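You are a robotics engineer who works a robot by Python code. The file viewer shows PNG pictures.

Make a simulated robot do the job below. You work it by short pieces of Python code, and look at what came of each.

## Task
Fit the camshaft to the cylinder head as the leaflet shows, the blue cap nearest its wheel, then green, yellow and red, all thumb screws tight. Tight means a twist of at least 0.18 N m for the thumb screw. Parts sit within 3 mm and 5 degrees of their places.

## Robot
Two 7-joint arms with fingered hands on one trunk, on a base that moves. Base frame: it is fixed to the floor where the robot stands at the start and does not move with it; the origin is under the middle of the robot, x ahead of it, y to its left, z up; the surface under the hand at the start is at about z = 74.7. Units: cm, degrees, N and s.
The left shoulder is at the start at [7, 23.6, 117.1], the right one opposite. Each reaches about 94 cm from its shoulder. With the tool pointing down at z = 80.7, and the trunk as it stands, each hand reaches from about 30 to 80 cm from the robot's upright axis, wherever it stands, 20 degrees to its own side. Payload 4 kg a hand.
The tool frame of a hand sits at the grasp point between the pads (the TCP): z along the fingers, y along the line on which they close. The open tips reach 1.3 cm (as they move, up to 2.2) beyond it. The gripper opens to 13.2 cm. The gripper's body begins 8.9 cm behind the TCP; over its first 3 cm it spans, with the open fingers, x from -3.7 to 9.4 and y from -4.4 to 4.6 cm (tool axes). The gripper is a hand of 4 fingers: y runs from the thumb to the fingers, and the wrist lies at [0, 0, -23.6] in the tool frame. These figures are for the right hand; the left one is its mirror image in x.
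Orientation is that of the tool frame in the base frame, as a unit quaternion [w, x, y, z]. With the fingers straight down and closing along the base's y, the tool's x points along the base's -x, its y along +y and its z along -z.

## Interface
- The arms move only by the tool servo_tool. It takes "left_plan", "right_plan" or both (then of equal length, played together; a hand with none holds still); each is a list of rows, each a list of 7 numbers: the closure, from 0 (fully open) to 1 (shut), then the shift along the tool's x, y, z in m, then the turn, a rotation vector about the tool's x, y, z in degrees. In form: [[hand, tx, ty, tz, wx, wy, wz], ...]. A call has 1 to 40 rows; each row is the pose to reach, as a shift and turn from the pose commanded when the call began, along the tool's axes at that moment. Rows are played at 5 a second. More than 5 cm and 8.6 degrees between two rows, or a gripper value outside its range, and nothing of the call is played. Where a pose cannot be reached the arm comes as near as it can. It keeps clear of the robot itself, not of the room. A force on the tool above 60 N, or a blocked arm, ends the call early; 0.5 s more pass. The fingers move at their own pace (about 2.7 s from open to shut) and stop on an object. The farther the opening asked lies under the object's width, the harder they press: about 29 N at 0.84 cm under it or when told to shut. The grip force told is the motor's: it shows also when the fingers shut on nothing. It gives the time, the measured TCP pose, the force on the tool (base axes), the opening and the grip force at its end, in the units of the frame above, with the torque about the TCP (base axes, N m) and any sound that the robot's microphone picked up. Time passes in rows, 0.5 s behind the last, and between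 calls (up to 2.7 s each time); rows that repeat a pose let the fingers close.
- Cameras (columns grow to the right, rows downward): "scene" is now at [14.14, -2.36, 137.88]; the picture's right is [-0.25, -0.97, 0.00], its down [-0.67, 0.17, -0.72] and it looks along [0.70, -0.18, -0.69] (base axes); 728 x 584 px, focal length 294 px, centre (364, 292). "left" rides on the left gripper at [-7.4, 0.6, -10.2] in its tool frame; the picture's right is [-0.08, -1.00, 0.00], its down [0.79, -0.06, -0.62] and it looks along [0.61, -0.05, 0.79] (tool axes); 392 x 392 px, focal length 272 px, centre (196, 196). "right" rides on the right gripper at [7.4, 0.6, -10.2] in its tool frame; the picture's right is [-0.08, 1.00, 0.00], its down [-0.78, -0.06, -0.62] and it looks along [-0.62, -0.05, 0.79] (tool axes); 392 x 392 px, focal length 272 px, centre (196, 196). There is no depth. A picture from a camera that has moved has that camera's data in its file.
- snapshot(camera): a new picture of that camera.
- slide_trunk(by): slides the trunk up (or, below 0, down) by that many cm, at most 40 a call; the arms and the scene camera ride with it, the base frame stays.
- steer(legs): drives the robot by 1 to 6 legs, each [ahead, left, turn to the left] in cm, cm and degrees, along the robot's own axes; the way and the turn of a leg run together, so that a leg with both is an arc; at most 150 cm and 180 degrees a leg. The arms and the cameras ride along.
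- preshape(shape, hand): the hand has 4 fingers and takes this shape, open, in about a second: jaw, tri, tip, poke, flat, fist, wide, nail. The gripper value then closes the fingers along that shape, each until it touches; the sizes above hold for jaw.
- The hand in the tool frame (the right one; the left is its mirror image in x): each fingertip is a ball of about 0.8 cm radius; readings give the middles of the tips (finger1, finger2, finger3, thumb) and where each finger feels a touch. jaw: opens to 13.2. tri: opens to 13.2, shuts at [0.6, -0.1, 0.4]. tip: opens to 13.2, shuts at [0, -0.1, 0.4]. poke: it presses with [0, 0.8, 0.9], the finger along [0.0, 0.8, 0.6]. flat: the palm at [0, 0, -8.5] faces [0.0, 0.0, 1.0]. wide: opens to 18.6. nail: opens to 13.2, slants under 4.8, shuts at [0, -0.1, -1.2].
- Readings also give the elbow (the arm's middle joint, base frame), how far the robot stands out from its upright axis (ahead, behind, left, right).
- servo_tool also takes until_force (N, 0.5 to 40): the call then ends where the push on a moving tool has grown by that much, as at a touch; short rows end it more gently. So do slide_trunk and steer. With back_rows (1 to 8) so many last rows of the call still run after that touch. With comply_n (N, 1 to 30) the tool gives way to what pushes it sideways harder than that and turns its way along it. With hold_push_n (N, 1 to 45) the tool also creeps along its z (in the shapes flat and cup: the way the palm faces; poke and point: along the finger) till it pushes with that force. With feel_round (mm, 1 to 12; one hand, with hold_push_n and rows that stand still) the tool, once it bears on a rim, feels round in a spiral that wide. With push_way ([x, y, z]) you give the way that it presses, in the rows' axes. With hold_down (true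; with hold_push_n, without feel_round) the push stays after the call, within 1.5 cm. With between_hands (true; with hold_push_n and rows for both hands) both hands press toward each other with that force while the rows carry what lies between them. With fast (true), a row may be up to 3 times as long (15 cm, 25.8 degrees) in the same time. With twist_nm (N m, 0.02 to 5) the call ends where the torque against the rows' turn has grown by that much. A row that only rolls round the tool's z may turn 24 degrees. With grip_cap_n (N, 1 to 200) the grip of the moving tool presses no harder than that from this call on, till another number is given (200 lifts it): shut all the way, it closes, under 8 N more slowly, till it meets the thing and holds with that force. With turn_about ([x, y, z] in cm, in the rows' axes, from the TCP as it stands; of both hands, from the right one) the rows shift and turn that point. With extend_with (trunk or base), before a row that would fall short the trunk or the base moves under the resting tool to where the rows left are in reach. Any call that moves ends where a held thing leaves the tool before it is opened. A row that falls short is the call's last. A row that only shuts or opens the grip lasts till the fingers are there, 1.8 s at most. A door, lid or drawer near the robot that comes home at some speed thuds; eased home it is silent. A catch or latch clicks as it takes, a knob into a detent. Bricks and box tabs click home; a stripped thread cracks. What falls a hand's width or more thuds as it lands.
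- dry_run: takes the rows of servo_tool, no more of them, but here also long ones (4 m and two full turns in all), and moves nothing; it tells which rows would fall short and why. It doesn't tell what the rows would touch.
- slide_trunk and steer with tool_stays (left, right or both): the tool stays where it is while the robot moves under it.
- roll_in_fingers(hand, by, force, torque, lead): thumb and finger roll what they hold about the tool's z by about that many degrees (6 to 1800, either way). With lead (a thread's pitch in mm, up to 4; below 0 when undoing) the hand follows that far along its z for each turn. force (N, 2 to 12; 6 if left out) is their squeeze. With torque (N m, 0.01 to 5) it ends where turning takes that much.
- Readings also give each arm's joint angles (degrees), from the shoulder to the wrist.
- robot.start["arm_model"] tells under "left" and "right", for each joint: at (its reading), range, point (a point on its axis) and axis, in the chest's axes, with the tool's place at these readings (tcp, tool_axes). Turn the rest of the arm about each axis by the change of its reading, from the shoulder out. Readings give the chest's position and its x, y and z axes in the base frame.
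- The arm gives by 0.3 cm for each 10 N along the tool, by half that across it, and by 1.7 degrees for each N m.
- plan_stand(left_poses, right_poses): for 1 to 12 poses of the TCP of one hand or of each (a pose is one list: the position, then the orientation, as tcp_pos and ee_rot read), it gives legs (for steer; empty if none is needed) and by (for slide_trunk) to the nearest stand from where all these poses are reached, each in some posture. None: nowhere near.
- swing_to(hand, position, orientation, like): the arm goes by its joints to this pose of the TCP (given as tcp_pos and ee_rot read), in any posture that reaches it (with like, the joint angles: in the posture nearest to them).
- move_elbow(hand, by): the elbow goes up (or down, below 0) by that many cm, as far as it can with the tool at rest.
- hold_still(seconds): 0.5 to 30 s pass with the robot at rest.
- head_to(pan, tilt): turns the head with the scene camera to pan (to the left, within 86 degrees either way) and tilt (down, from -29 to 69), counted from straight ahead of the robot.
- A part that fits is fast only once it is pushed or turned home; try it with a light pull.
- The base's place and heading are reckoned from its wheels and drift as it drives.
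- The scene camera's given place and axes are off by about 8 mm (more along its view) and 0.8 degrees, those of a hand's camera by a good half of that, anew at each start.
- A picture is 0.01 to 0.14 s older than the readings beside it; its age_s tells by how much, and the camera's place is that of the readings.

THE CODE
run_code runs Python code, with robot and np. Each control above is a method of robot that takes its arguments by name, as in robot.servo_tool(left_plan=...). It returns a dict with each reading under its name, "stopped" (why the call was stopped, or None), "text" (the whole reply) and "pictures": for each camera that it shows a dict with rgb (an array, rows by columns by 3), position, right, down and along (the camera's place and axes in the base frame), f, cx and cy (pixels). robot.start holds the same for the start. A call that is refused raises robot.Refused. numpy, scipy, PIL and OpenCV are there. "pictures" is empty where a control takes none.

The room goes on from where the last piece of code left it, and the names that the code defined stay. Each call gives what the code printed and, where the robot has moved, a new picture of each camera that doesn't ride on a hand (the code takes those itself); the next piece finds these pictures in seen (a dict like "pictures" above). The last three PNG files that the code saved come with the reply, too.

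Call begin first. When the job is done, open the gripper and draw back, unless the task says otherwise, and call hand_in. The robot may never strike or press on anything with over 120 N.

Request:
begin()

```text
The code runs in /workdir/runs/start0.
time: 0.0
left_tcp_pos: [39.32, 11.71, 109.58]
left_ee_rot: [-0.001, 0.0, 1.0, 0.0]
left_wrist_force: [0.6, 0.9, 0.4]
left_moment: [0.01, 0.0, 0.02]
left_gripper_width: 13.21
left_grasp_force: 0.0
left_shape: jaw
left_fingertips: [[-2.31, 7.45, 0.52], [-0.01, 7.42, 0.51], [2.36, 7.3, 0.55], [0.02, -7.62, 0.37]]
left_joint angles: [136.8, 32.2, -98.6, 121.4, -83.6, 42.1, -91.3]
left_elbow: [28.86, 39.48, 139.23]
right_tcp_pos: [51.26, -38.1, 104.02]
right_ee_rot: [0.0, 0.001, 1.0, 0.0]
right_wrist_force: [-0.7, 0.3, -0.2]
right_moment: [-0.04, 0.01, 0.04]
right_gripper_width: 13.19
right_grasp_force: 0.0
right_shape: jaw
right_fingertips: [[2.44, 7.4, 0.54], [-0.05, 7.41, 0.52], [-2.25, 7.43, 0.49], [-0.01, -7.5, 0.43]]
right_joint angles: [-27.1, 140.1, 25.0, 100.9, -67.1, 39.5, 42.6]
right_elbow: [22.27, -44.73, 139.92]
trunk travel left (down, up): [-65.0, 29.0]
robot x, y, heading: [-0.03, -0.35, -0.0]
stands out: [56.7, 28.8, 46.2, 53.2]
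chest position: [0.38, -0.14, 117.09]
chest axes: [[1.0, 0.0, -0.0031], [0.0, 1.0, 0.0007], [0.0031, -0.0007, 1.0]]
head pan, tilt: [-14.6, 43.6]
at 0 s; pictures: scene
```

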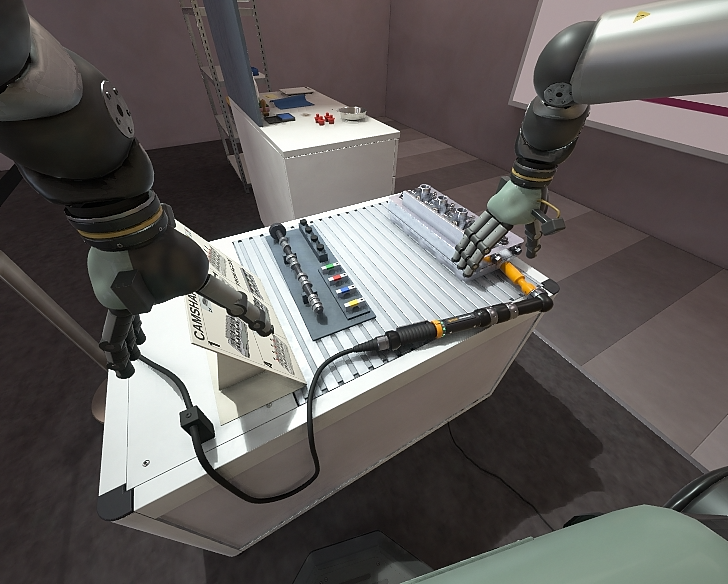

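```python
from PIL import Image
import numpy as np, json
print(robot.start.keys())
print(robot.start['arm_model'])
def save(p,name,scale=1,crop=None):
    im=Image.fromarray(np.asarray(p['rgb']).astype(np.uint8))
    if crop: im=im.crop(crop)
    if scale!=1: im=im.resize((int(im.width*scale),int(im.height*scale)),Image.LANCZOS)
    im.save(name)
r=robot.snapshot(camera='left'); print(r.keys()); pl=r['pictures']['left']; save(pl,'l.png',2)
r=robot.snapshot(camera='right'); pr=r['pictures']['right']; save(pr,'r.png',2)
r=robot.snapshot(camera='scene'); ps=r['pictures']['scene']; save(ps,'s.png',3,(170,150,570,430))
print({k:v for k,v in ps.items() if k!='rgb'})
print(r['text'])
```

```text
dict_keys(['stopped', 'text', 'time', 'left_tcp_pos', 'left_ee_rot', 'left_wrist_force', 'left_moment', 'left_gripper_width', 'left_grasp_force', 'left_shape', 'left_fingertips', 'left_joint angles', 'left_elbow', 'right_tcp_pos', 'right_ee_rot', 'right_wrist_force', 'right_moment', 'right_gripper_width', 'right_grasp_force', 'right_shape', 'right_fingertips', 'right_joint angles', 'right_elbow', 'trunk travel left (down, up)', 'robot x, y, heading', 'stands out', 'chest position', 'chest axes', 'head pan, tilt', 'pictures', 'arm_model'])
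{'left': {'at': [136.75, 32.2, -98.63, 121.45, -83.63, 42.14, -91.33], 'range': [[-66.0, 170.0], [-23.0, 147.0], [-147.0, 147.0], [2.0, 144.0], [-84.0, 84.0], [-115.0, 115.0], [-172.0, 172.0]], 'point': [[6.64, 16.3, 0.04], [6.64, 23.63, 0.03], [12.67, 29.19, 6.47], [28.19, 39.53, 22.38], [33.28, 11.8, 22.23], [38.57, 11.92, 16.43], [38.6, 11.92, 10.93]], 'axis': [[0.0, -1.0, 0.0007], [-0.7305, 0.0005, 0.6829], [-0.5779, -0.5333, -0.6178], [0.6676, 0.1265, -0.7337], [-0.7379, -0.0185, -0.6746], [-0.0243, 0.9997, -0.0008], [-0.005, 0.0007, 1.0]], 'slides': [False, False, False, False, False, False, False], 'tcp': [38.69, 11.9, -7.2], 'tool_axes': [[-1.0, -0.0011, -0.005], [-0.0011, 1.0, -0.0007], [0.005, -0.0007, -1.0]]}, 'right': {'at': [-27.13, 140.12, 24.96, 100.93, -67.06, 39.54, 42.56], 'range': [[-66.0, 170.0], [-23.0, 147.0], [-147.0, 147.0], [2.0, 144.0], [-84.0, 84.0], [-115.0, 115.0], [-172.0, 172.0]], 'point': [[6.64, -16.15, 0.06], [6.64, -23.47, 0.06], [10.27, -30.15, 7.2], [21.65, -44.71, 23.31], [47.03, -34.18, 17.01], [50.44, -37.87, 10.97], [50.46, -37.87, 5.47]], 'axis': [[0.0, -1.0, 0.0007], [-0.8914, 0.0003, 0.4532], [0.3478, -0.6407, 0.6845], [-0.1128, 0.6962, 0.7089], [0.518, -0.5676, 0.6399], [0.7369, 0.676, 0.0032], [0.0051, -0.0009, -1.0]], 'slides': [False, False, False, False, False, False, False], 'tcp': [50.56, -37.89, -12.66], 'tool_axes': [[-1.0, 0.0004, -0.0051], [0.0004, 1.0, -0.0009], [0.0051, -0.0009, -1.0]]}}
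dict_keys(['stopped', 'text', 'taken', 'pictures'])
{'position': array([ 14.14,  -2.36, 137.88]), 'right': array([-2.513e-01, -9.679e-01,  1.000e-04]), 'down': array([-0.6693,  0.1736, -0.7225]), 'along': array([ 0.6993, -0.1816, -0.6914]), 'f': 293.5, 'cx': 364.0, 'cy': 292.0, 'age_s': 0.097}
taken
at 0 s; pictures: l.png, r.png, s.png
```

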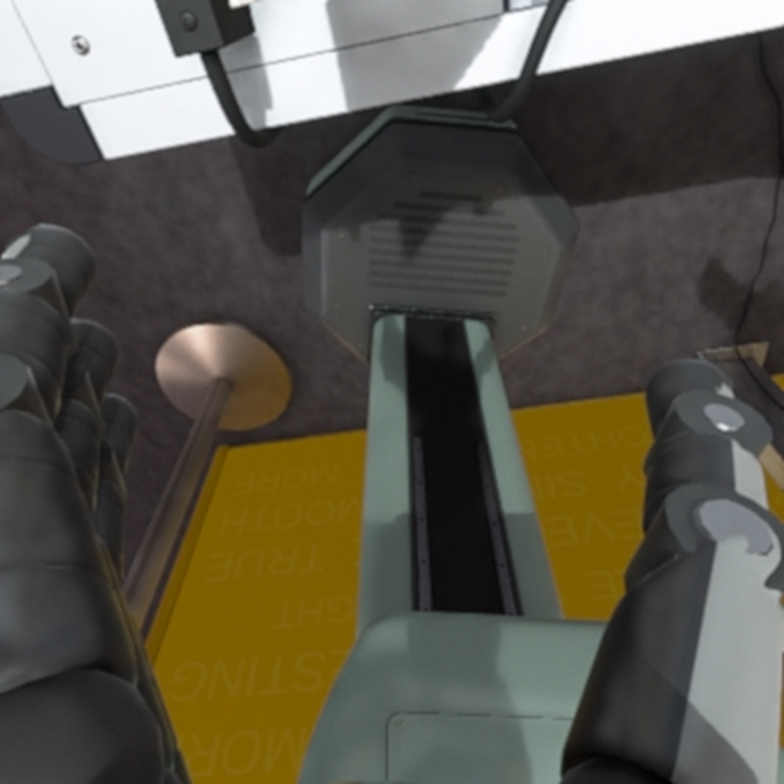

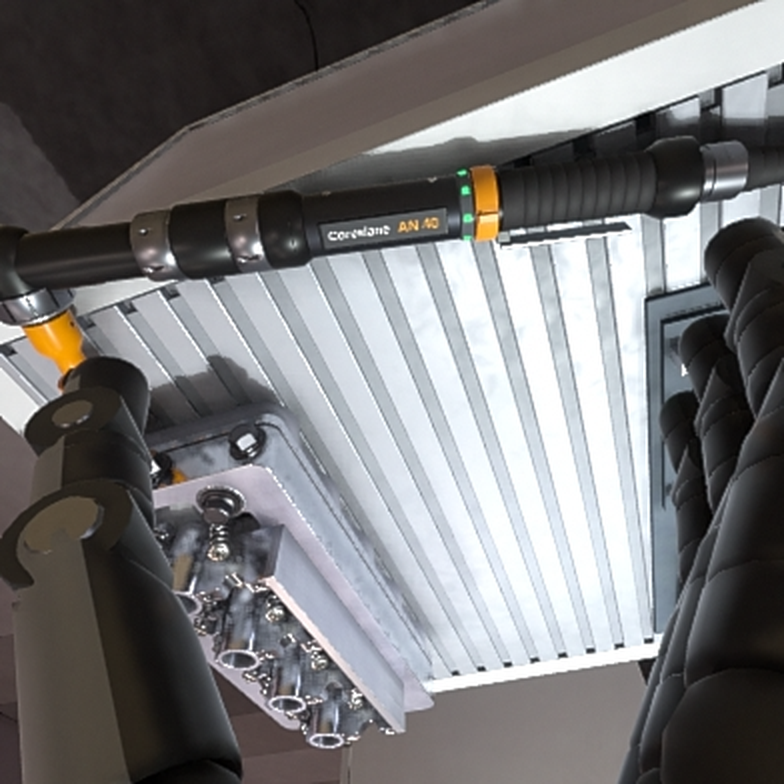

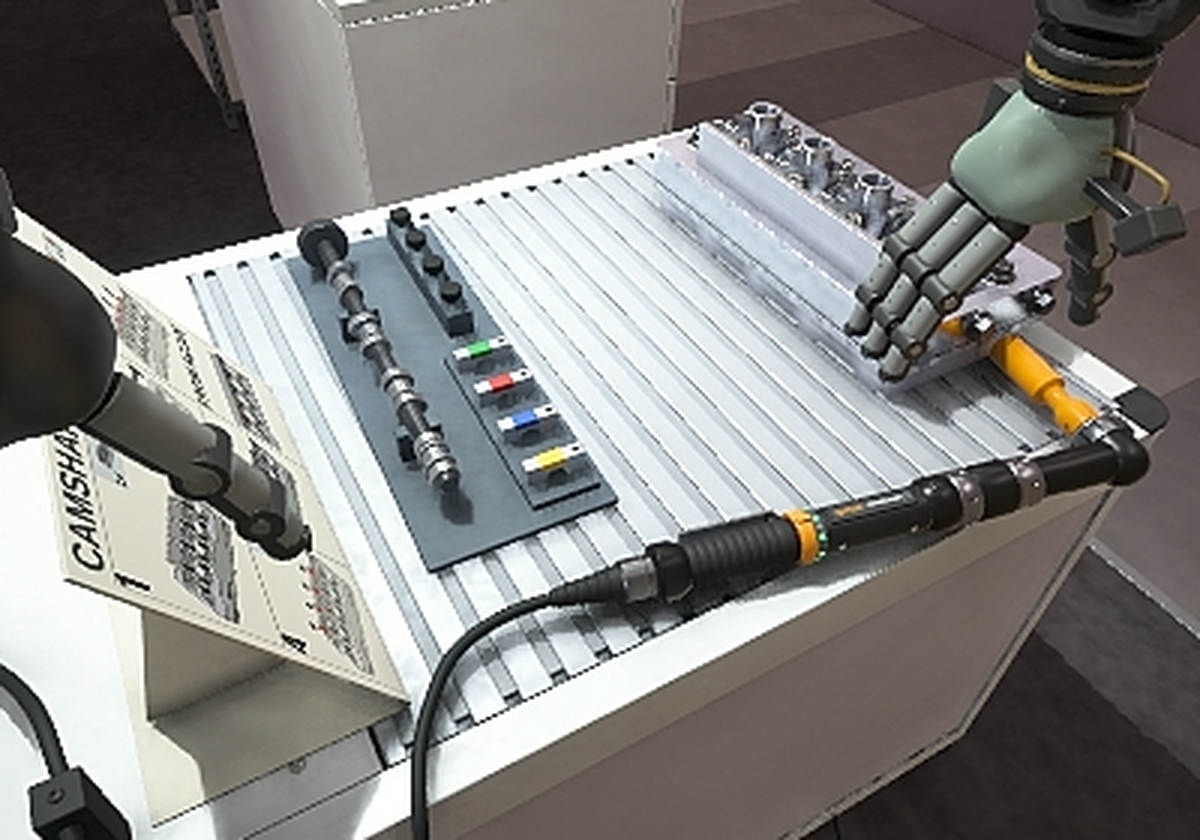

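```python
import time
from scipy.spatial.transform import Rotation as Rot
np.set_printoptions(precision=2,suppress=True,linewidth=150)
def ray(p,u,v):
    d=np.array(p['along'])+np.array(p['right'])*(u-p['cx'])/p['f']+np.array(p['down'])*(v-p['cy'])/p['f']
    return np.array(p['position'],float),d/np.linalg.norm(d)
def onz(p,u,v,z):
    o,d=ray(p,u,v); return o+d*(z-o[2])/d[2]
def proj(p,X):
    d=np.array(X,float)-np.array(p['position']); z=d@np.array(p['along'])
    return np.array([p['cx']+p['f']*(d@np.array(p['right']))/z,p['cy']+p['f']*(d@np.array(p['down']))/z])
def tri(obs):
    A=np.zeros((3,3));b=np.zeros(3)
    for p,u,v in obs:
        o,d=ray(p,u,v);M=np.eye(3)-np.outer(d,d);A+=M;b+=M@o
    X=np.linalg.solve(A,b)
    return X,[np.round(proj(p,X)-[u,v],1) for p,u,v in obs]
def c(u,v): return (170+u/3,150+v/3)
for n,(u,v),z in [('tray fl',(430,572),75),('tray fr',(618,500),75),('tray bl',(288,258),75),('wheel',(322,240),79),('cam end',(447,480),79),('yellow',(552,460),77),('blue',(525,420),77),('red',(500,383),77),('green',(480,348),77),('screw1',(450,290),79),('screw4',(400,215),79),('head fl',(885,395),74.7),('head bl',(655,195),74.7),('leaflet br',(408,703),74.7),('leaflet far',(265,380),74.7),('plate bl',(188,275),74.7),('plate fl',(385,765),74.7),('table fr',(1165,410),74.7)]:
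    print(n,onz(ps,*c(u,v),z))
print(onz(ps,100,517,74.7))
```

```text
tray fl [63.11 -1.25 75.  ]
tray fr [ 67.04 -19.63  75.  ]
tray bl [117.61   9.96  75.  ]
wheel [114.12   5.02  79.  ]
cam end [69.9  -4.16 79.  ]
yellow [ 71.86 -14.37  77.  ]
blue [ 78.   -13.01  77.  ]
red [ 84.23 -11.63  77.  ]
green [ 90.57 -10.59  77.  ]
screw1 [99.48 -8.79 79.  ]
screw4 [117.71  -4.99  79.  ]
head fl [ 74.52 -51.77  74.7 ]
head bl [121.66 -41.06  74.7 ]
leaflet br [51.17  2.06 74.7 ]
leaflet far [93.85 12.89 74.7 ]
plate bl [117.28  22.32  74.7 ]
plate fl [46.58  4.27 74.7 ]
table fr [ 64.92 -79.27  74.7 ]
[35.05 39.35 74.7 ]
at 0 s; pictures: none, as the robot has not moved
```

```python
def snap(cam):
    return robot.snapshot(camera=cam)['pictures'][cam]
ims=[]
for i,(pan,tilt) in enumerate([(-70,40),(60,45),(-15,35)]):
    r=robot.head_to(pan=pan,tilt=tilt)
    p=snap('scene'); ims.append(p)
    if i<2: save(p,f'h{i}.png')
print(r['text'])
```

```text
time: 6.0
left_tcp_pos: [39.3, 11.73, 109.57]
left_ee_rot: [-0.001, 0.0, 1.0, 0.001]
left_wrist_force: [-0.2, 1.1, 0.5]
left_moment: [-0.06, 0.0, 0.0]
left_gripper_width: 13.21
left_grasp_force: 0.1
left_shape: jaw
left_fingertips: [[-2.31, 7.45, 0.52], [-0.01, 7.42, 0.51], [2.36, 7.3, 0.55], [0.02, -7.62, 0.37]]
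left_joint angles: [136.7, 32.2, -98.6, 121.4, -83.7, 42.2, -91.4]
left_elbow: [28.86, 39.48, 139.23]
right_tcp_pos: [51.24, -38.1, 104.02]
right_ee_rot: [0.0, 0.001, 1.0, 0.001]
right_wrist_force: [0.2, 0.4, -0.2]
right_moment: [0.0, 0.03, 0.0]
right_gripper_width: 13.19
right_grasp_force: 0.0
right_shape: jaw
right_fingertips: [[2.44, 7.4, 0.54], [-0.05, 7.41, 0.52], [-2.25, 7.43, 0.49], [-0.01, -7.5, 0.43]]
right_joint angles: [-27.1, 140.1, 25.0, 100.9, -67.1, 39.6, 42.5]
right_elbow: [22.27, -44.73, 139.92]
trunk travel left (down, up): [-65.0, 29.0]
robot x, y, heading: [-0.03, -0.35, -0.0]
stands out: [56.7, 28.8, 46.1, 53.2]
chest position: [0.38, -0.14, 117.09]
chest axes: [[1.0, 0.0, -0.0031], [0.0, 1.0, 0.0007], [0.0031, -0.0007, 1.0]]
head pan, tilt: [-15.0, 35.0]
at 6 s; pictures: scene, h0.png, h1.png
```

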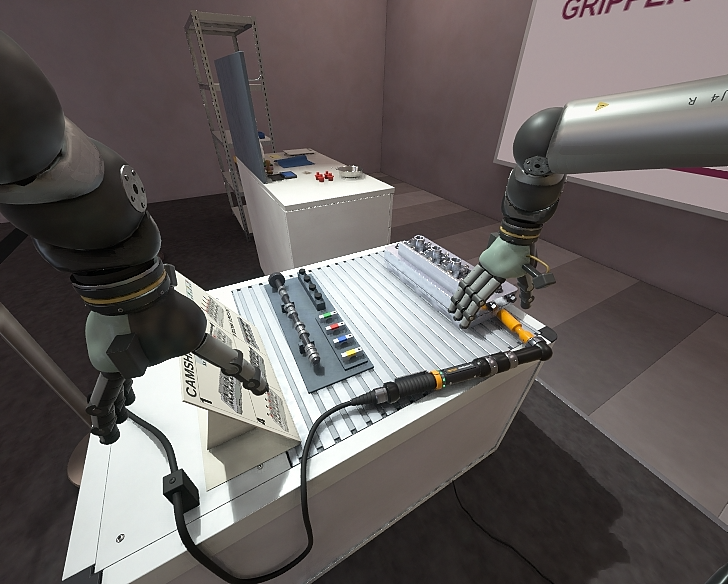

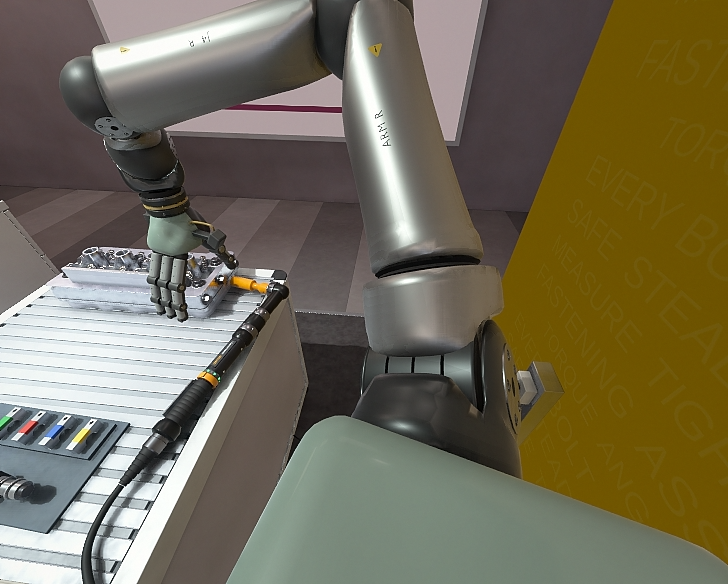

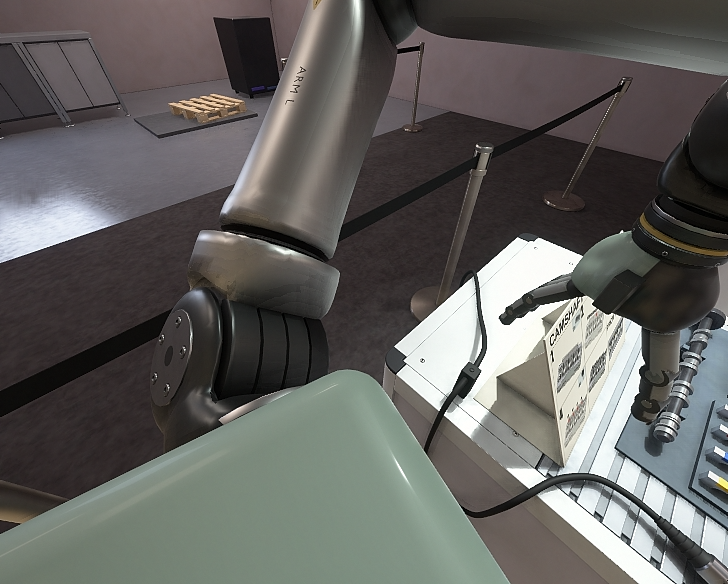

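```python
A=np.radians(14.3); U=np.array([np.cos(A),np.sin(A),0]); V=np.array([-np.sin(A),np.cos(A),0])
def onplane(p,u,v,n,dd):
    o,d=ray(p,u,v); return o+d*(dd-o@n)/(d@n)
b=onz(ps,*c(408,703),74.7); print(b@U,b@V)
t=onplane(ps,*c(65,580),U,b@U); print(t,t@U,t@V)
R0=np.array([[-1,0,0],[0,1,0],[0,0,-1.]])
def RR(yaw,tilt=0,roll=0):
    return Rot.from_euler('z',yaw,degrees=True).as_matrix()@Rot.from_euler('y',-tilt,degrees=True).as_matrix()@Rot.from_euler('x',roll,degrees=True).as_matrix()@R0
def q2R(q): return Rot.from_quat([q[1],q[2],q[3],q[0]]).as_matrix()
def R2q(R):
    q=Rot.from_matrix(R).as_quat(); return [float(q[3]),float(q[0]),float(q[1]),float(q[2])]
S={'r':r,'grip':{'left':0.0,'right':0.0}}
def upd(r):
    if 'left_tcp_pos' in r: S['r']=r
    return r
def pose(h):
    r=S['r']; return np.array(r[h+'_tcp_pos'],float),q2R(r[h+'_ee_rot'])
def rows_to(h,P,R=None,g=None,step=4.0,astep=7.0,frm=None):
    p0,Rc=pose(h) if frm is None else frm
    if R is None: R=Rc
    if g is None: g=S['grip'][h]
    d=Rc.T@(np.array(P,float)-p0); w=Rot.from_matrix(Rc.T@R).as_rotvec(degrees=True)
    n=int(max(1,np.ceil(np.linalg.norm(d)/step),np.ceil(np.linalg.norm(w)/astep)))
    return [[float(g)]+list(map(float,d*i/n/100))+list(map(float,w*i/n)) for i in range(1,n+1)]
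def brief(h,r=None):
    r=r or S['r']
    p,R=np.array(r[h+'_tcp_pos']),q2R(r[h+'_ee_rot'])
    print(h,'t',r['time'],'pos',p,'z',R[:,2].round(3).tolist(),'yaw %.1f'%np.degrees(np.arctan2(-R[0,1],R[1,1])),'F',r[h+'_wrist_force'],'M',r[h+'_moment'],'w',r[h+'_gripper_width'],'gf',r[h+'_grasp_force'],'J',r[h+'_joint angles'],'stop',r.get('stopped'))
def dry(h,P,R=None):
    rr=robot.dry_run(**{h+'_plan':rows_to(h,P,R)}); print(rr['text']); return rr
def go(h,P,R=None,g=None,step=4.0,astep=7.0,quiet=False,**kw):
    rows=rows_to(h,P,R,g,step,astep)
    assert len(rows)<=40,len(rows)
    r=upd(robot.servo_tool(**{h+'_plan':rows},**kw))
    if g is not None: S['grip'][h]=g
    if not quiet or r.get('stopped'): brief(h,r)
    return r
CAM={'right':np.array([7.4,0.6,-10.2]),'left':np.array([-7.4,0.6,-10.2])}
Rl=RR(104,15)
cam=np.array([76,-22,108]); P=cam-Rl@CAM['right']; print(P)
dry('right',P,Rl)
```

```text
50.08968927703378 -10.640917818666894
[ 47.44  16.67 100.56] 50.08968927703378 4.437456507370434
[ 74.21 -12.36 100.06]
right hand would fall short: row 8, 9, 10, 11, 12, 13, 14, 15 (row 8: joint 2, 5 at its end (1 is at the shoulder); short by 1.3 cm and 3.0 degrees; another posture of the arm reaches the last pose; with extend_with the robot looks for a place from which the rows are in reach)
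right fingertips at the last pose, as now bent (base frame): [[67.3, -16.0, 99.0], [66.8, -13.9, 99.6], [66.3, -11.7, 100.2], [81.3, -10.3, 99.7]]
at 6 s; pictures: scene
```

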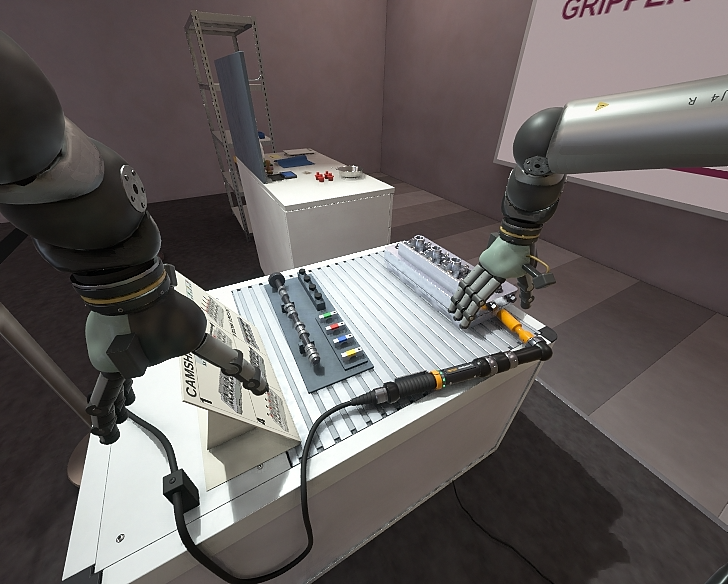

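```python
from scipy.optimize import least_squares
AM=robot.start['arm_model']
def rotm(ax,th):
    K=np.array([[0,-ax[2],ax[1]],[ax[2],0,-ax[0]],[-ax[1],ax[0],0]]); return np.eye(3)+np.sin(th)*K+(1-np.cos(th))*K@K
def fk(h,q,pts=False):
    m=AM[h]; R=np.eye(3); t=np.zeros(3); P=[]
    for i in range(7):
        ax=np.array(m['axis'][i]); ax=ax/np.linalg.norm(ax); p=np.array(m['point'][i])
        P.append(R@p+t)
        Ri=rotm(ax,np.radians(q[i]-m['at'][i])); ti=p-Ri@p
        t=R@ti+t; R=R@Ri
    T=R@np.array(m['tcp'])+t; RT=R@np.array(m['tool_axes']).T
    return (T,RT,P) if pts else (T,RT)
def chest():
    r=S['r']; return np.array(r['chest position']),np.array(r['chest axes']).T
def ik(h,P,R,q0=None,ch=None,n=12,seed=0):
    cp,cR=ch or chest(); Pc=cR.T@(np.array(P)-cp); Rc=cR.T@R
    rg=np.array(AM[h]['range']); mid=rg.mean(1); half=(rg[:,1]-rg[:,0])/2
    def f(q):
        T,RT=fk(h,q); return np.r_[T-Pc,Rot.from_matrix(RT@Rc.T).as_rotvec()*30,0.15*((q-mid)/half)**3]
    rs=np.random.RandomState(seed); out=[]
    st=[np.clip(q0,rg[:,0]+1,rg[:,1]-1)] if q0 is not None else []
    st+=[mid+half*rs.uniform(-.8,.8,7) for _ in range(n)]
    for s in st:
        o=least_squares(f,s,bounds=(rg[:,0],rg[:,1]),max_nfev=60)
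        e=np.linalg.norm(o.fun[:6])
        if e<0.2 and not any(np.abs(o.x-x[1]).max()<8 for x in out):
            el=cR@fk(h,o.x,True)[2][3]+cp
            out.append((float(np.min(np.minimum(o.x-rg[:,0],rg[:,1]-o.x))),o.x,el))
    out.sort(key=lambda x:-x[0]); return out
for h in ['left','right']:
    T,RT=fk(h,S['r'][h+'_joint angles']); cp,cR=chest(); print(cR@T+cp,S['r'][h+'_tcp_pos'])
t0=time.time()
for o in ik('right',P,Rl,S['r']['right_joint angles']): print(o)
print(time.time()-t0)
print([np.round(x,1) for x in fk('right',np.zeros(7),True)[2]],fk('right',np.zeros(7)))
```

```text
[ 39.04  11.77 109.78] [39.3, 11.73, 109.57]
[ 50.9  -38.   104.29] [51.24, -38.1, 104.02]
(6.974640124031566, array([  86.39,   -3.78,   26.27,   14.63,  -41.18, -108.03, -151.2 ]), array([ 41.89, -22.71, 117.75]))
(5.1511188085816, array([  85.97,   -8.97,    1.74,   18.08,   39.88, -109.85,  136.54]), array([ 41.5 , -18.29, 117.84]))
2.295154571533203
[array([  6.6, -16.2,   0.1]), array([  6.6, -23.5,   0.1]), array([  6.7, -23.5, -10.4]), array([  9.9, -23.5, -34.7]), array([  6.8, -23.5, -62.7]), array([  6.9, -23.5, -70.6]), array([  6.9, -23.5, -76.1])] (array([  6.96, -23.55, -94.18]), array([[-0.,  1.,  0.],
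       [ 1.,  0., -0.],
       [-0.,  0., -1.]]))
at 6 s; pictures: none, as the robot has not moved
```

```python
for cam,yaw,tilt in [((62,-24,110),80,15),((58,-22,110),70,15),((60,-22,110),90,15)]:
    Rl=RR(yaw,tilt); P=np.array(cam)-Rl@CAM['right']; print(P)
    for o in ik('right',P,Rl,S['r']['right_joint angles'],n=8): print(o)
    dry('right',P,Rl)
```

```text
[ 64.29 -14.47 102.06]
(20.0197935898004, array([ 122.62,   23.69, -123.08,   74.96,  -63.98,   40.77,  -24.71]), array([ 35.63, -35.16, 133.4 ]))
right hand would fall short: row 11, 12 (row 11: joint 1, 2, 5 at its end (1 is at the shoulder); short by 2.3 cm and 7.0 degrees; another posture of the arm reaches the last pose; with extend_with the robot looks for a place from which the rows are in reach)
right fingertips at the last pose, as now bent (base frame): [[56.4, -15.1, 101.0], [56.8, -12.9, 101.6], [57.2, -10.7, 102.2], [71.5, -15.5, 101.7]]
[ 61.91 -13.01 102.06]
(20.506522081837403, array([ 123.66,   27.43, -119.1 ,   85.03,  -63.49,   33.78,   -8.34]), array([ 34.59, -37.18, 133.65]))
right hand would fall short: row 11 (row 11: joint 1, 2 at its end (1 is at the shoulder); short by 2.6 cm and 6.0 degrees; another posture of the arm reaches the last pose; with extend_with the robot looks for a place from which the rows are in reach)
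right fingertips at the last pose, as now bent (base frame): [[54.0, -12.3, 101.0], [54.8, -10.2, 101.6], [55.5, -8.1, 102.2], [68.8, -15.3, 101.7]]
[ 60.6  -12.21 102.06]
(20.59590859682519, array([ 124.22,   25.03, -121.41,   82.68,  -63.4 ,   40.56,  -28.47]), array([ 34.91, -35.89, 134.11]))
right hand would fall short: row 13, 14 (row 13: joint 1, 2, 5 at its end (1 is at the shoulder); short by 1.8 cm and 6.0 degrees; another posture of the arm reaches the last pose; with extend_with the robot looks for a place from which the rows are in reach)
right fingertips at the last pose, as now bent (base frame): [[53.0, -14.2, 101.0], [53.0, -11.9, 101.6], [53.0, -9.7, 102.2], [67.9, -11.9, 101.7]]
at 6 s; pictures: scene
```

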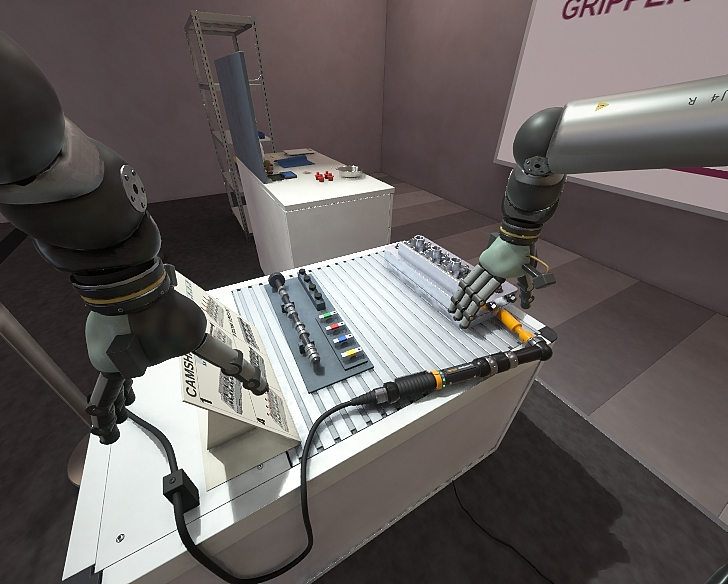

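```python
r=upd(robot.slide_trunk(by=10)); brief('right')
Rl=RR(80,15); P=np.array([58,-28,114.])
o=ik('right',P,Rl,[122,24,-123,75,-64,40,-25],n=3); print(o)
r=upd(robot.swing_to(hand='right',position=list(P),orientation=R2q(Rl),like=[122,24,-120,85,-64,40,-25])); brief('right'); print(r['text'])
p=snap('right'); save(p,'r.png',2)
```

```text
right t 7.8 pos [ 51.33 -38.02 113.94] z [-0.002, 0.002, -1.0] yaw -0.1 F [0.2, 0.2, -0.7] M [0.0, -0.01, 0.0] w 13.19 gf 0.0 J [-27.1, 140.2, 24.8, 100.9, -66.9, 39.7, 42.6] stop None
[(13.31126808823197, array([ 132.85,   43.01, -128.4 ,   88.49,  -70.69,   39.55,  -35.47]), array([ 28.33, -45.47, 144.07])), (5.704767745579375, array([-39.66, 141.3 ,  37.65,  91.18, -57.47,  45.18, -29.26]), array([ 27.13, -43.8 , 147.28]))]
right t 14.9 pos [ 57.88 -27.9  113.99] z [0.042, 0.255, -0.966] yaw 79.9 F [-0.6, 0.4, -0.5] M [-0.02, -0.01, 0.0] w 13.19 gf 0.1 J [132.4, 43.7, -126.9, 88.9, -71.9, 38.9, -35.5] stop None
time: 14.9
left_tcp_pos: [39.44, 11.72, 119.68]
left_ee_rot: [-0.001, 0.0, 1.0, 0.001]
left_wrist_force: [-0.6, -0.1, -0.2]
left_moment: [-0.01, 0.02, 0.0]
left_gripper_width: 13.21
left_grasp_force: 0.1
left_shape: jaw
left_fingertips: [[-2.31, 7.45, 0.52], [-0.01, 7.42, 0.51], [2.36, 7.3, 0.55], [0.02, -7.62, 0.37]]
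left_joint angles: [136.6, 32.2, -98.6, 121.6, -83.6, 42.1, -91.2]
left_elbow: [28.78, 39.32, 149.66]
right_tcp_pos: [57.88, -27.9, 113.99]
right_ee_rot: [0.099, -0.636, 0.76, 0.085]
right_wrist_force: [-0.6, 0.4, -0.5]
right_moment: [-0.02, -0.01, 0.0]
right_gripper_width: 13.19
right_grasp_force: 0.1
right_shape: jaw
right_fingertips: [[2.44, 7.4, 0.54], [-0.05, 7.41, 0.52], [-2.25, 7.43, 0.49], [-0.01, -7.5, 0.43]]
right_joint angles: [132.4, 43.7, -126.9, 88.9, -71.9, 38.9, -35.5]
right_elbow: [28.42, -45.52, 144.25]
trunk travel left (down, up): [-75.0, 19.0]
robot x, y, heading: [-0.03, -0.35, -0.0]
stands out: [66.7, 28.8, 46.2, 54.2]
chest position: [0.49, -0.1, 127.13]
chest axes: [[1.0, 0.0, -0.0033], [0.0, 1.0, 0.0006], [0.0033, -0.0006, 1.0]]
head pan, tilt: [-15.0, 35.0]
at 15 s; pictures: scene, r.png
```

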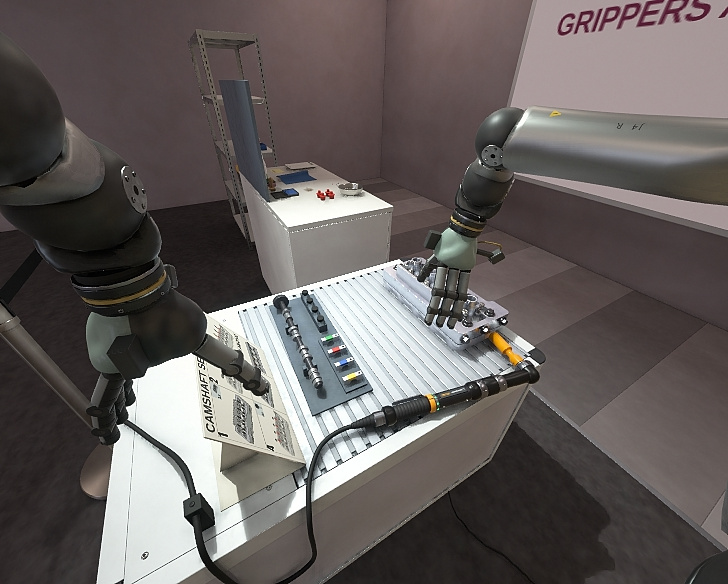

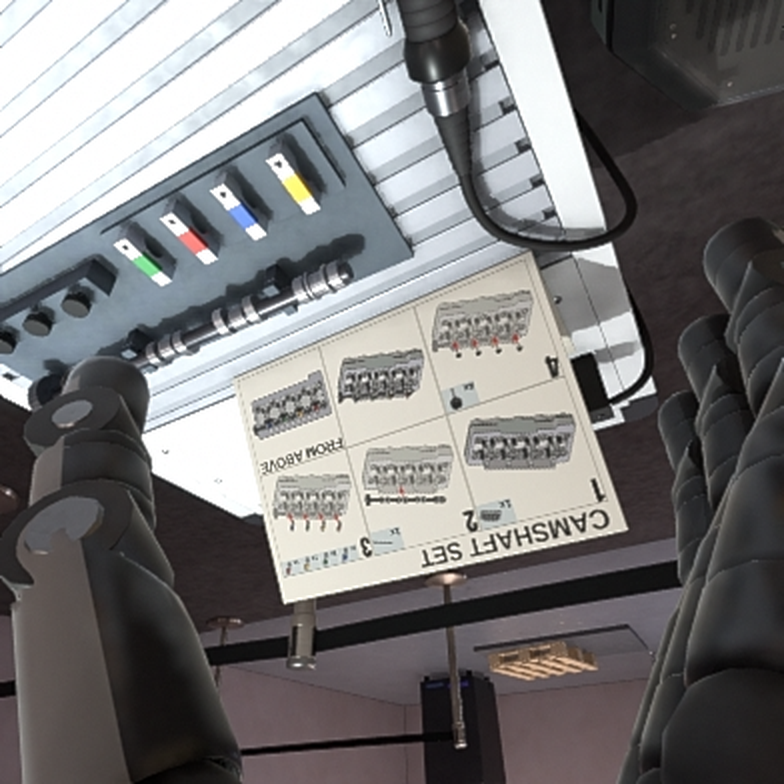

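```python
for z in (5,15,25,35):
    print(z,onz(pl,392/2,108/2,z),onz(pl,510/2,120/2,z),onz(pl,305/2,195/2,z),onz(pl,578/2,228/2,z),'|',onz(p,605/2,60/2,z),onz(p,712/2,108/2,z))
# table edge
for uv in [(108,160),(784,36)]: X=onz(pl,uv[0]/2,uv[1]/2,74.7); print(X,X@U,X@V)
for uv in [(540,0),(655,410)]: X=onz(p,uv[0]/2,uv[1]/2,74.7); print(X,X@U,X@V)
X,e=tri([(p,533/2,252/2),(ps,*c(408,703))]); print('leaf corner',X,e)
X,e=tri([(p,628/2,530/2),(ps,*c(65,580))]); print('leaf top corner',X,e)
X,e=tri([(p,319/2,93/2),(ps,*c(618,500))]); print('tray corner',X,e)
X,e=tri([(p,294/2,184/2),(ps,*c(552,459))]); print('yellow',X,e)
X,e=tri([(p,145/2,263/2),(ps,*c(480,347))]); print('green',X,e)
X,e=tri([(p,76/2,303/2),(ps,*c(450,289))]); print('screw1',X,e)
```

```text
5 [25.53 10.81  5.  ] [ 25.25 -12.01   5.  ] [ 7.76 27.63  5.  ] [  5.34 -31.23   5.  ] | [23.43 19.27  5.  ] [ 0.53 35.18  5.  ]
15 [27.38 10.94 15.  ] [27.13 -9.89 15.  ] [11.16 26.3  15.  ] [  8.96 -27.43  15.  ] | [26.18 14.4  15.  ] [ 5.24 28.96 15.  ]
25 [29.23 11.07 25.  ] [29.   -7.77 25.  ] [14.56 24.96 25.  ] [ 12.57 -23.64  25.  ] | [28.93  9.54 25.  ] [ 9.94 22.73 25.  ]
35 [31.09 11.2  35.  ] [30.88 -5.65 35.  ] [17.96 23.62 35.  ] [ 16.18 -19.84  35.  ] | [31.67  4.67 35.  ] [14.65 16.5  35.  ]
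[32.98 33.77 74.7 ] 40.29559420321819 24.573779699748144
[ 45.08 -15.07  74.7 ] 39.9647884693904 -25.735440322383
[ 47.52 -20.21  74.7 ] 41.055423246784905 -31.32267787579084
[32.21 39.69 74.7 ] 41.01982991001241 30.506472591916882
leaf corner [49.6   1.74 76.97] [array([-0.7,  1.1]), array([0.8, 0.8])]
leaf top corner [ 45.76  15.7  102.19] [array([-0.5,  0.9]), array([0.8, 1. ])]
tray corner [ 65.24 -19.11  77.05] [array([-0.2,  0.5]), array([0.2, 0.2])]
yellow [ 69.27 -13.85  79.84] [array([-0.1,  0.1]), array([0., 0.])]
green [ 85.98 -10.18  80.62] [array([-0.4,  0.7]), array([0.2, 0.4])]
screw1 [94.46 -8.54 82.22] [array([-0.8,  1.5]), array([0.5, 0.9])]
at 15 s; pictures: none, as the robot has not moved
```

```python
A=np.radians(14.1); W=rotm([0,0,1],A)   # table->base
def tp(p):
    p=dict(p)
    for k in ('position','right','down','along'): p[k]=W.T@np.array(p[k],float)
    return p
def snap(cam): return tp(robot.snapshot(camera=cam)['pictures'][cam])
def pose(h,r=None):
    r=r or S['r']; return W.T@np.array(r[h+'_tcp_pos'],float),W.T@q2R(r[h+'_ee_rot'])
def chest():
    r=S['r']; return W.T@np.array(r['chest position']),W.T@np.array(r['chest axes']).T
def base():
    x,y,hd=S['r']['robot x, y, heading']; b=W.T@np.array([x,y,0]); return np.array([b[0],b[1],hd-np.degrees(A)])
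def brief(h,r=None):
    r=r or S['r']; p,R=pose(h,r)
    print(h,'t',r['time'],'pos',p,'z',R[:,2].round(3).tolist(),'yaw %.1f'%np.degrees(np.arctan2(-R[0,1],R[1,1])),'F',(W.T@np.array(r[h+'_wrist_force'])).round(1),'M',(W.T@np.array(r[h+'_moment'])).round(2),'w',r[h+'_gripper_width'],'gf',r[h+'_grasp_force'],'J',r[h+'_joint angles'],'stop',r.get('stopped'))
def swing(h,P,R,like=None):
    kw={} if like is None else {'like':[float(x) for x in like]}
    r=upd(robot.swing_to(hand=h,position=[float(x) for x in W@np.array(P,float)],orientation=R2q(W@R),**kw)); brief(h); return r
def steer(legs,**kw):
    r=upd(robot.steer(legs=[[float(x) for x in l] for l in legs],**kw)); print('base',base(),'stop',r.get('stopped')); return r
PICS={'s0':tp(ps),'r0':tp(pr),'l0':tp(pl),'r1':tp(p)}
print([onz(PICS['l0'],a/2,b/2,0) for a,b in [(230,447),(360,432),(510,410),(645,393)]])
steer([[0,0,14.1],[6,0,0]]); brief('right'); brief('left')
```

```text
[array([-56.99,  68.49,   0.  ]), array([-57.48,  28.24,   0.  ]), array([-56.25, -15.98,   0.  ]), array([-56.23, -53.46,   0.  ])]
base [ 6.09  0.26 -0.1 ] stop None
right t 17.4 pos [ 64.25 -28.04 114.  ] z [0.041, 0.258, -0.965] yaw 79.9 F [-0.2  0.5 -0.3] M [ 0.02 -0.    0.  ] w 13.19 gf 0.0 J [132.5, 43.8, -126.9, 89.1, -71.9, 38.9, -35.4] stop None
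left t 17.4 pos [ 45.35  11.79 119.66] z [-0.004, 0.002, -1.0] yaw 0.1 F [-1.1  0.3  0.3] M [ 0.   -0.03  0.  ] w 13.21 gf 0.1 J [136.7, 32.2, -98.5, 121.7, -83.6, 42.1, -91.1] stop None
at 17 s; pictures: scene
```

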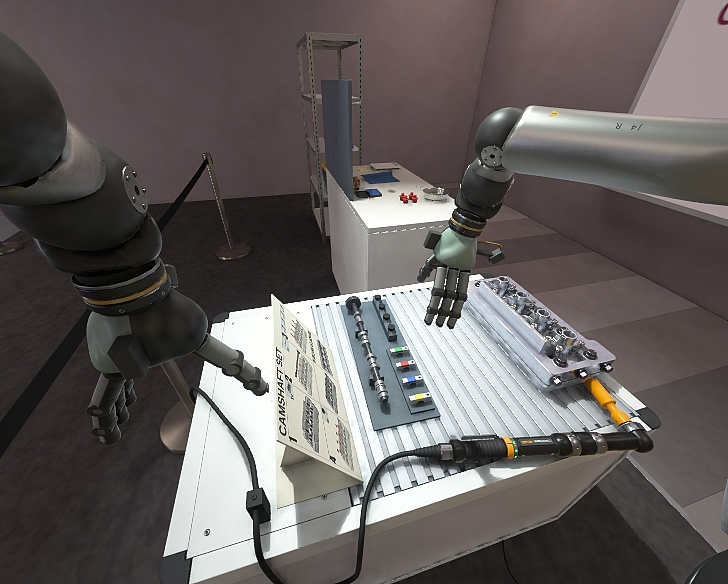

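```python
ALONG={'right':np.array([-0.62,-0.05,0.79]),'left':np.array([0.61,-0.05,0.79])}
def viewpose(h,T,R,dist):
    a=R@ALONG[h]; a/=np.linalg.norm(a)
    return np.array(T)-a*dist-R@CAM[h]
def save(p,name,scale=1,crop=None,rot=0):
    im=Image.fromarray(np.asarray(p['rgb']).astype(np.uint8))
    if crop: im=im.crop(crop)
    if scale!=1: im=im.resize((int(im.width*scale),int(im.height*scale)),Image.BICUBIC)
    if rot: im=im.rotate(rot,expand=True)
    im.save(name)
Rl=RR(80,12)
P=viewpose('right',(68,-2,92),Rl,24); print(P)
dry('right',P,Rl)
```

```text
[ 65.85 -10.8   98.93]
every row is in reach
right fingertips at the last pose, as now bent (base frame): [[59.1, 2.9, 97.9], [58.9, 5.1, 98.4], [58.8, 7.4, 98.9], [73.8, 6.1, 98.5]]
at 17 s; pictures: scene
```

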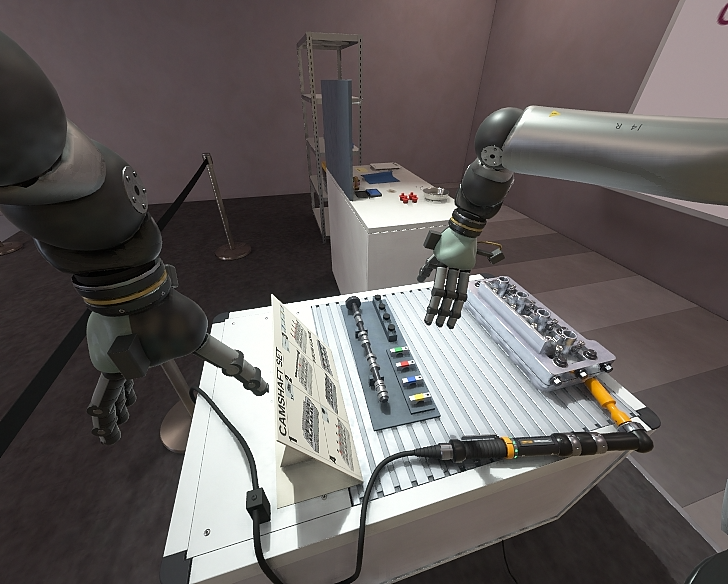

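```python
go('right',P,Rl,step=3)
p=snap('right'); PICS['leaf1']=p; save(p,'r.png',3,rot=180)
```

```text
right t 20.2 pos [ 65.6  -10.86  98.86] z [0.033, 0.206, -0.978] yaw 79.9 F [-0.6  0.5  0.8] M [ 0.   -0.02  0.03] w 13.19 gf 0.0 J [111.4, 26.1, -119.8, 89.7, -57.7, 22.5, -13.4] stop None
at 20 s; pictures: scene, r.png
```

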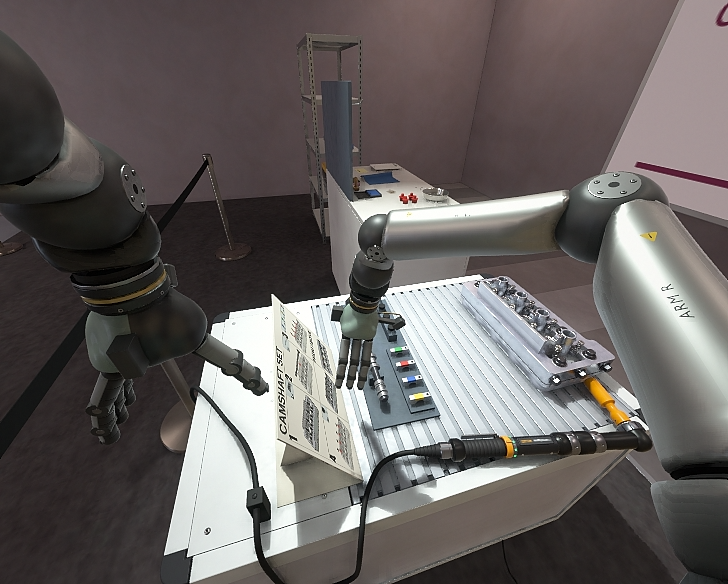

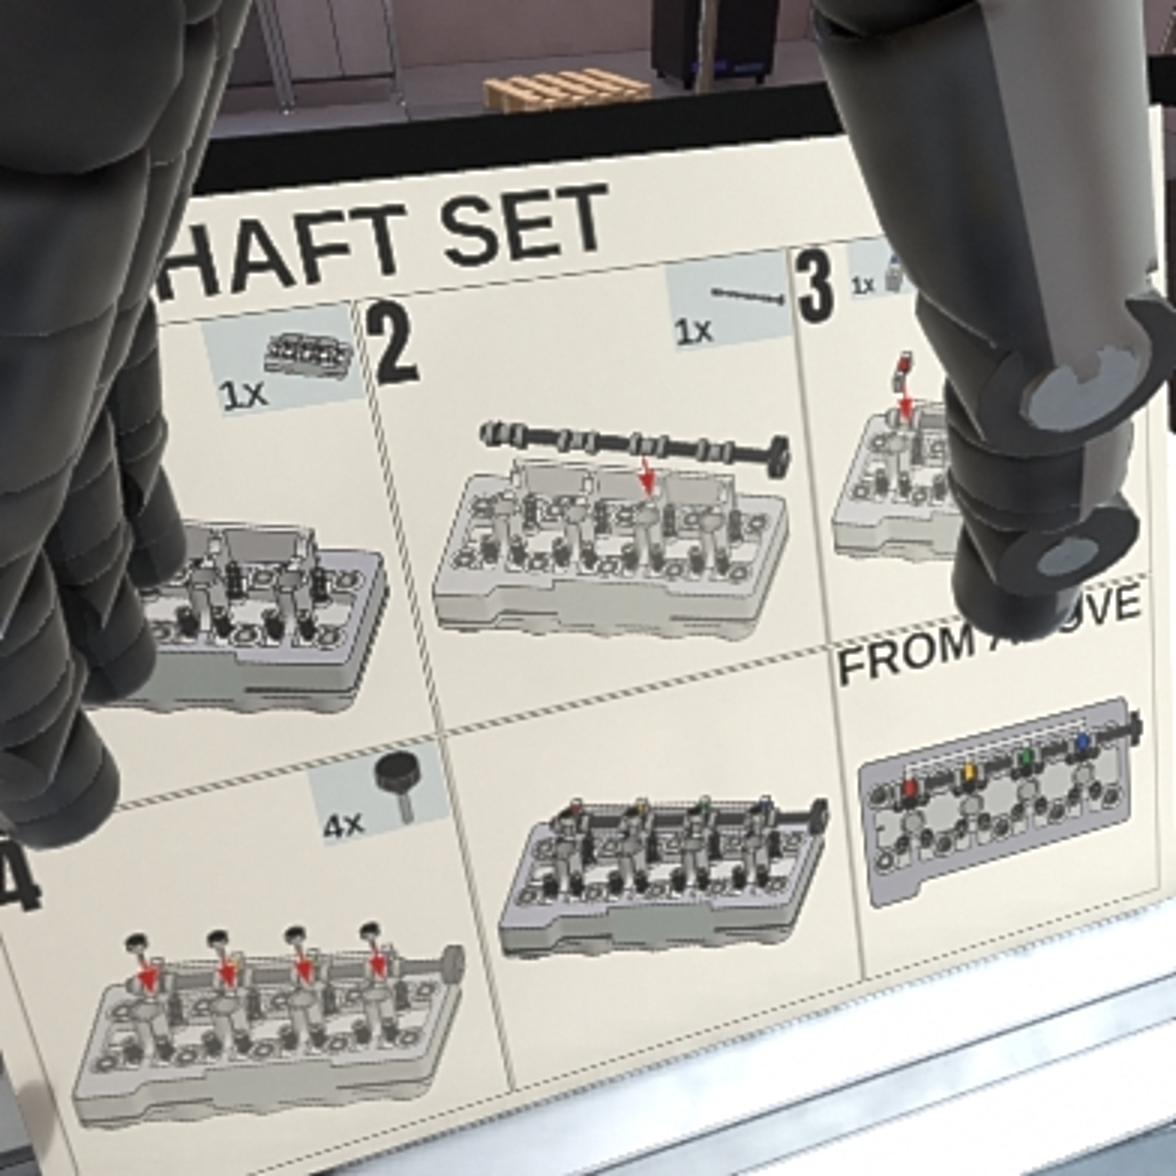

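```python
nl=np.array([0,-0.866,0.5]); dl=np.array([48.5,-10.4,77])@nl
for n,uv in [('p2',(620,510)),('p4',(270,1010)),('p5',(660,880)),('p6',(1000,790)),('p3',(980,450))]:
    print(n,onplane(p,392-uv[0]/3,392-uv[1]/3,nl,dl))
r=upd(robot.slide_trunk(by=-8,tool_stays='right')); brief('right'); brief('left')
Rl=RR(70,14)
T=onplane(p,392-990/3,392-430/3,nl,dl)
P=viewpose('right',T,Rl,19); print(P)
dry('right',P,Rl)
```

```text
p2 [69.09 -0.84 93.56]
p4 [56.42 -7.33 82.31]
p5 [68.74 -6.83 83.18]
p6 [81.24 -6.75 83.32]
p3 [81.17 -0.83 93.58]
right t 21.9 pos [ 65.8  -10.81  99.1 ] z [0.033, 0.206, -0.978] yaw 79.9 F [ 0.2 -0.3 -0.2] M [ 0.03 -0.03  0.  ] w 13.19 gf 0.2 J [119.3, 25.8, -118.2, 89.1, -62.9, 29.8, -13.6] stop None
left t 21.9 pos [ 45.32  11.93 111.81] z [-0.002, 0.0, -1.0] yaw 0.2 F [ 0.2 -0.1  0.1] M [-0.03  0.03 -0.02] w 13.21 gf 0.1 J [136.6, 32.2, -98.7, 121.6, -83.5, 42.0, -91.2] stop None
[79.42 -5.43 97.63]
every row is in reach
right fingertips at the last pose, as now bent (base frame): [[70.6, 12.6, 96.4], [70.9, 14.9, 97.0], [71.1, 17.1, 97.6], [85.7, 13.3, 97.2]]
at 22 s; pictures: scene
```

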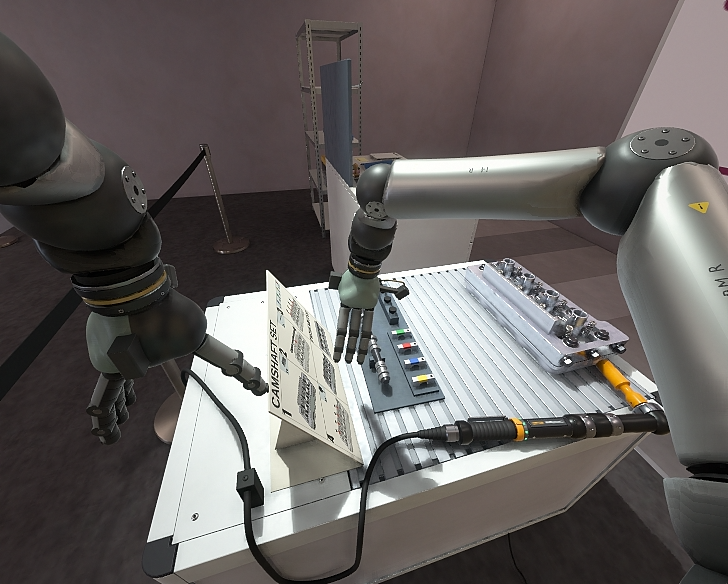

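```python
Rl=RR(82,14)
P=viewpose('right',(81.2,-0.8,94),Rl,21); print(P)
go('right',P,Rl,step=3,until_force=8)
p=snap('right'); PICS['leaf3']=p; save(p,'a.png',4,crop=(70,70,322,322),rot=180)
Rl=RR(82,10)
P=viewpose('right',(81.2,-6.75,83.3),Rl,21); print(P)
go('right',P,Rl,step=3,until_force=8)
p=snap('right'); PICS['leaf6']=p; save(p,'b.png',5,crop=(90,110,302,282),rot=180)
```

```text
[79.8  -7.58 98.77]
right t 28.9 pos [79.57 -7.46 98.61] z [0.034, 0.238, -0.971] yaw 81.9 F [ 0.2 -0.4 -0.1] M [ 0.01 -0.01  0.01] w 13.19 gf 0.2 J [108.9, -2.6, -139.0, 35.0, -56.7, 59.6, -30.3] stop None
[ 79.85 -13.18  88.54]
right t 34.0 pos [ 80.04 -13.44  88.54] z [0.029, 0.167, -0.986] yaw 82.1 F [-0.5  0.1  0. ] M [-0.02  0.01  0.02] w 13.19 gf 0.1 J [100.5, 1.2, -141.0, 35.3, -52.2, 52.1, -32.4] stop None
at 34 s; pictures: scene, a.png, b.png
```

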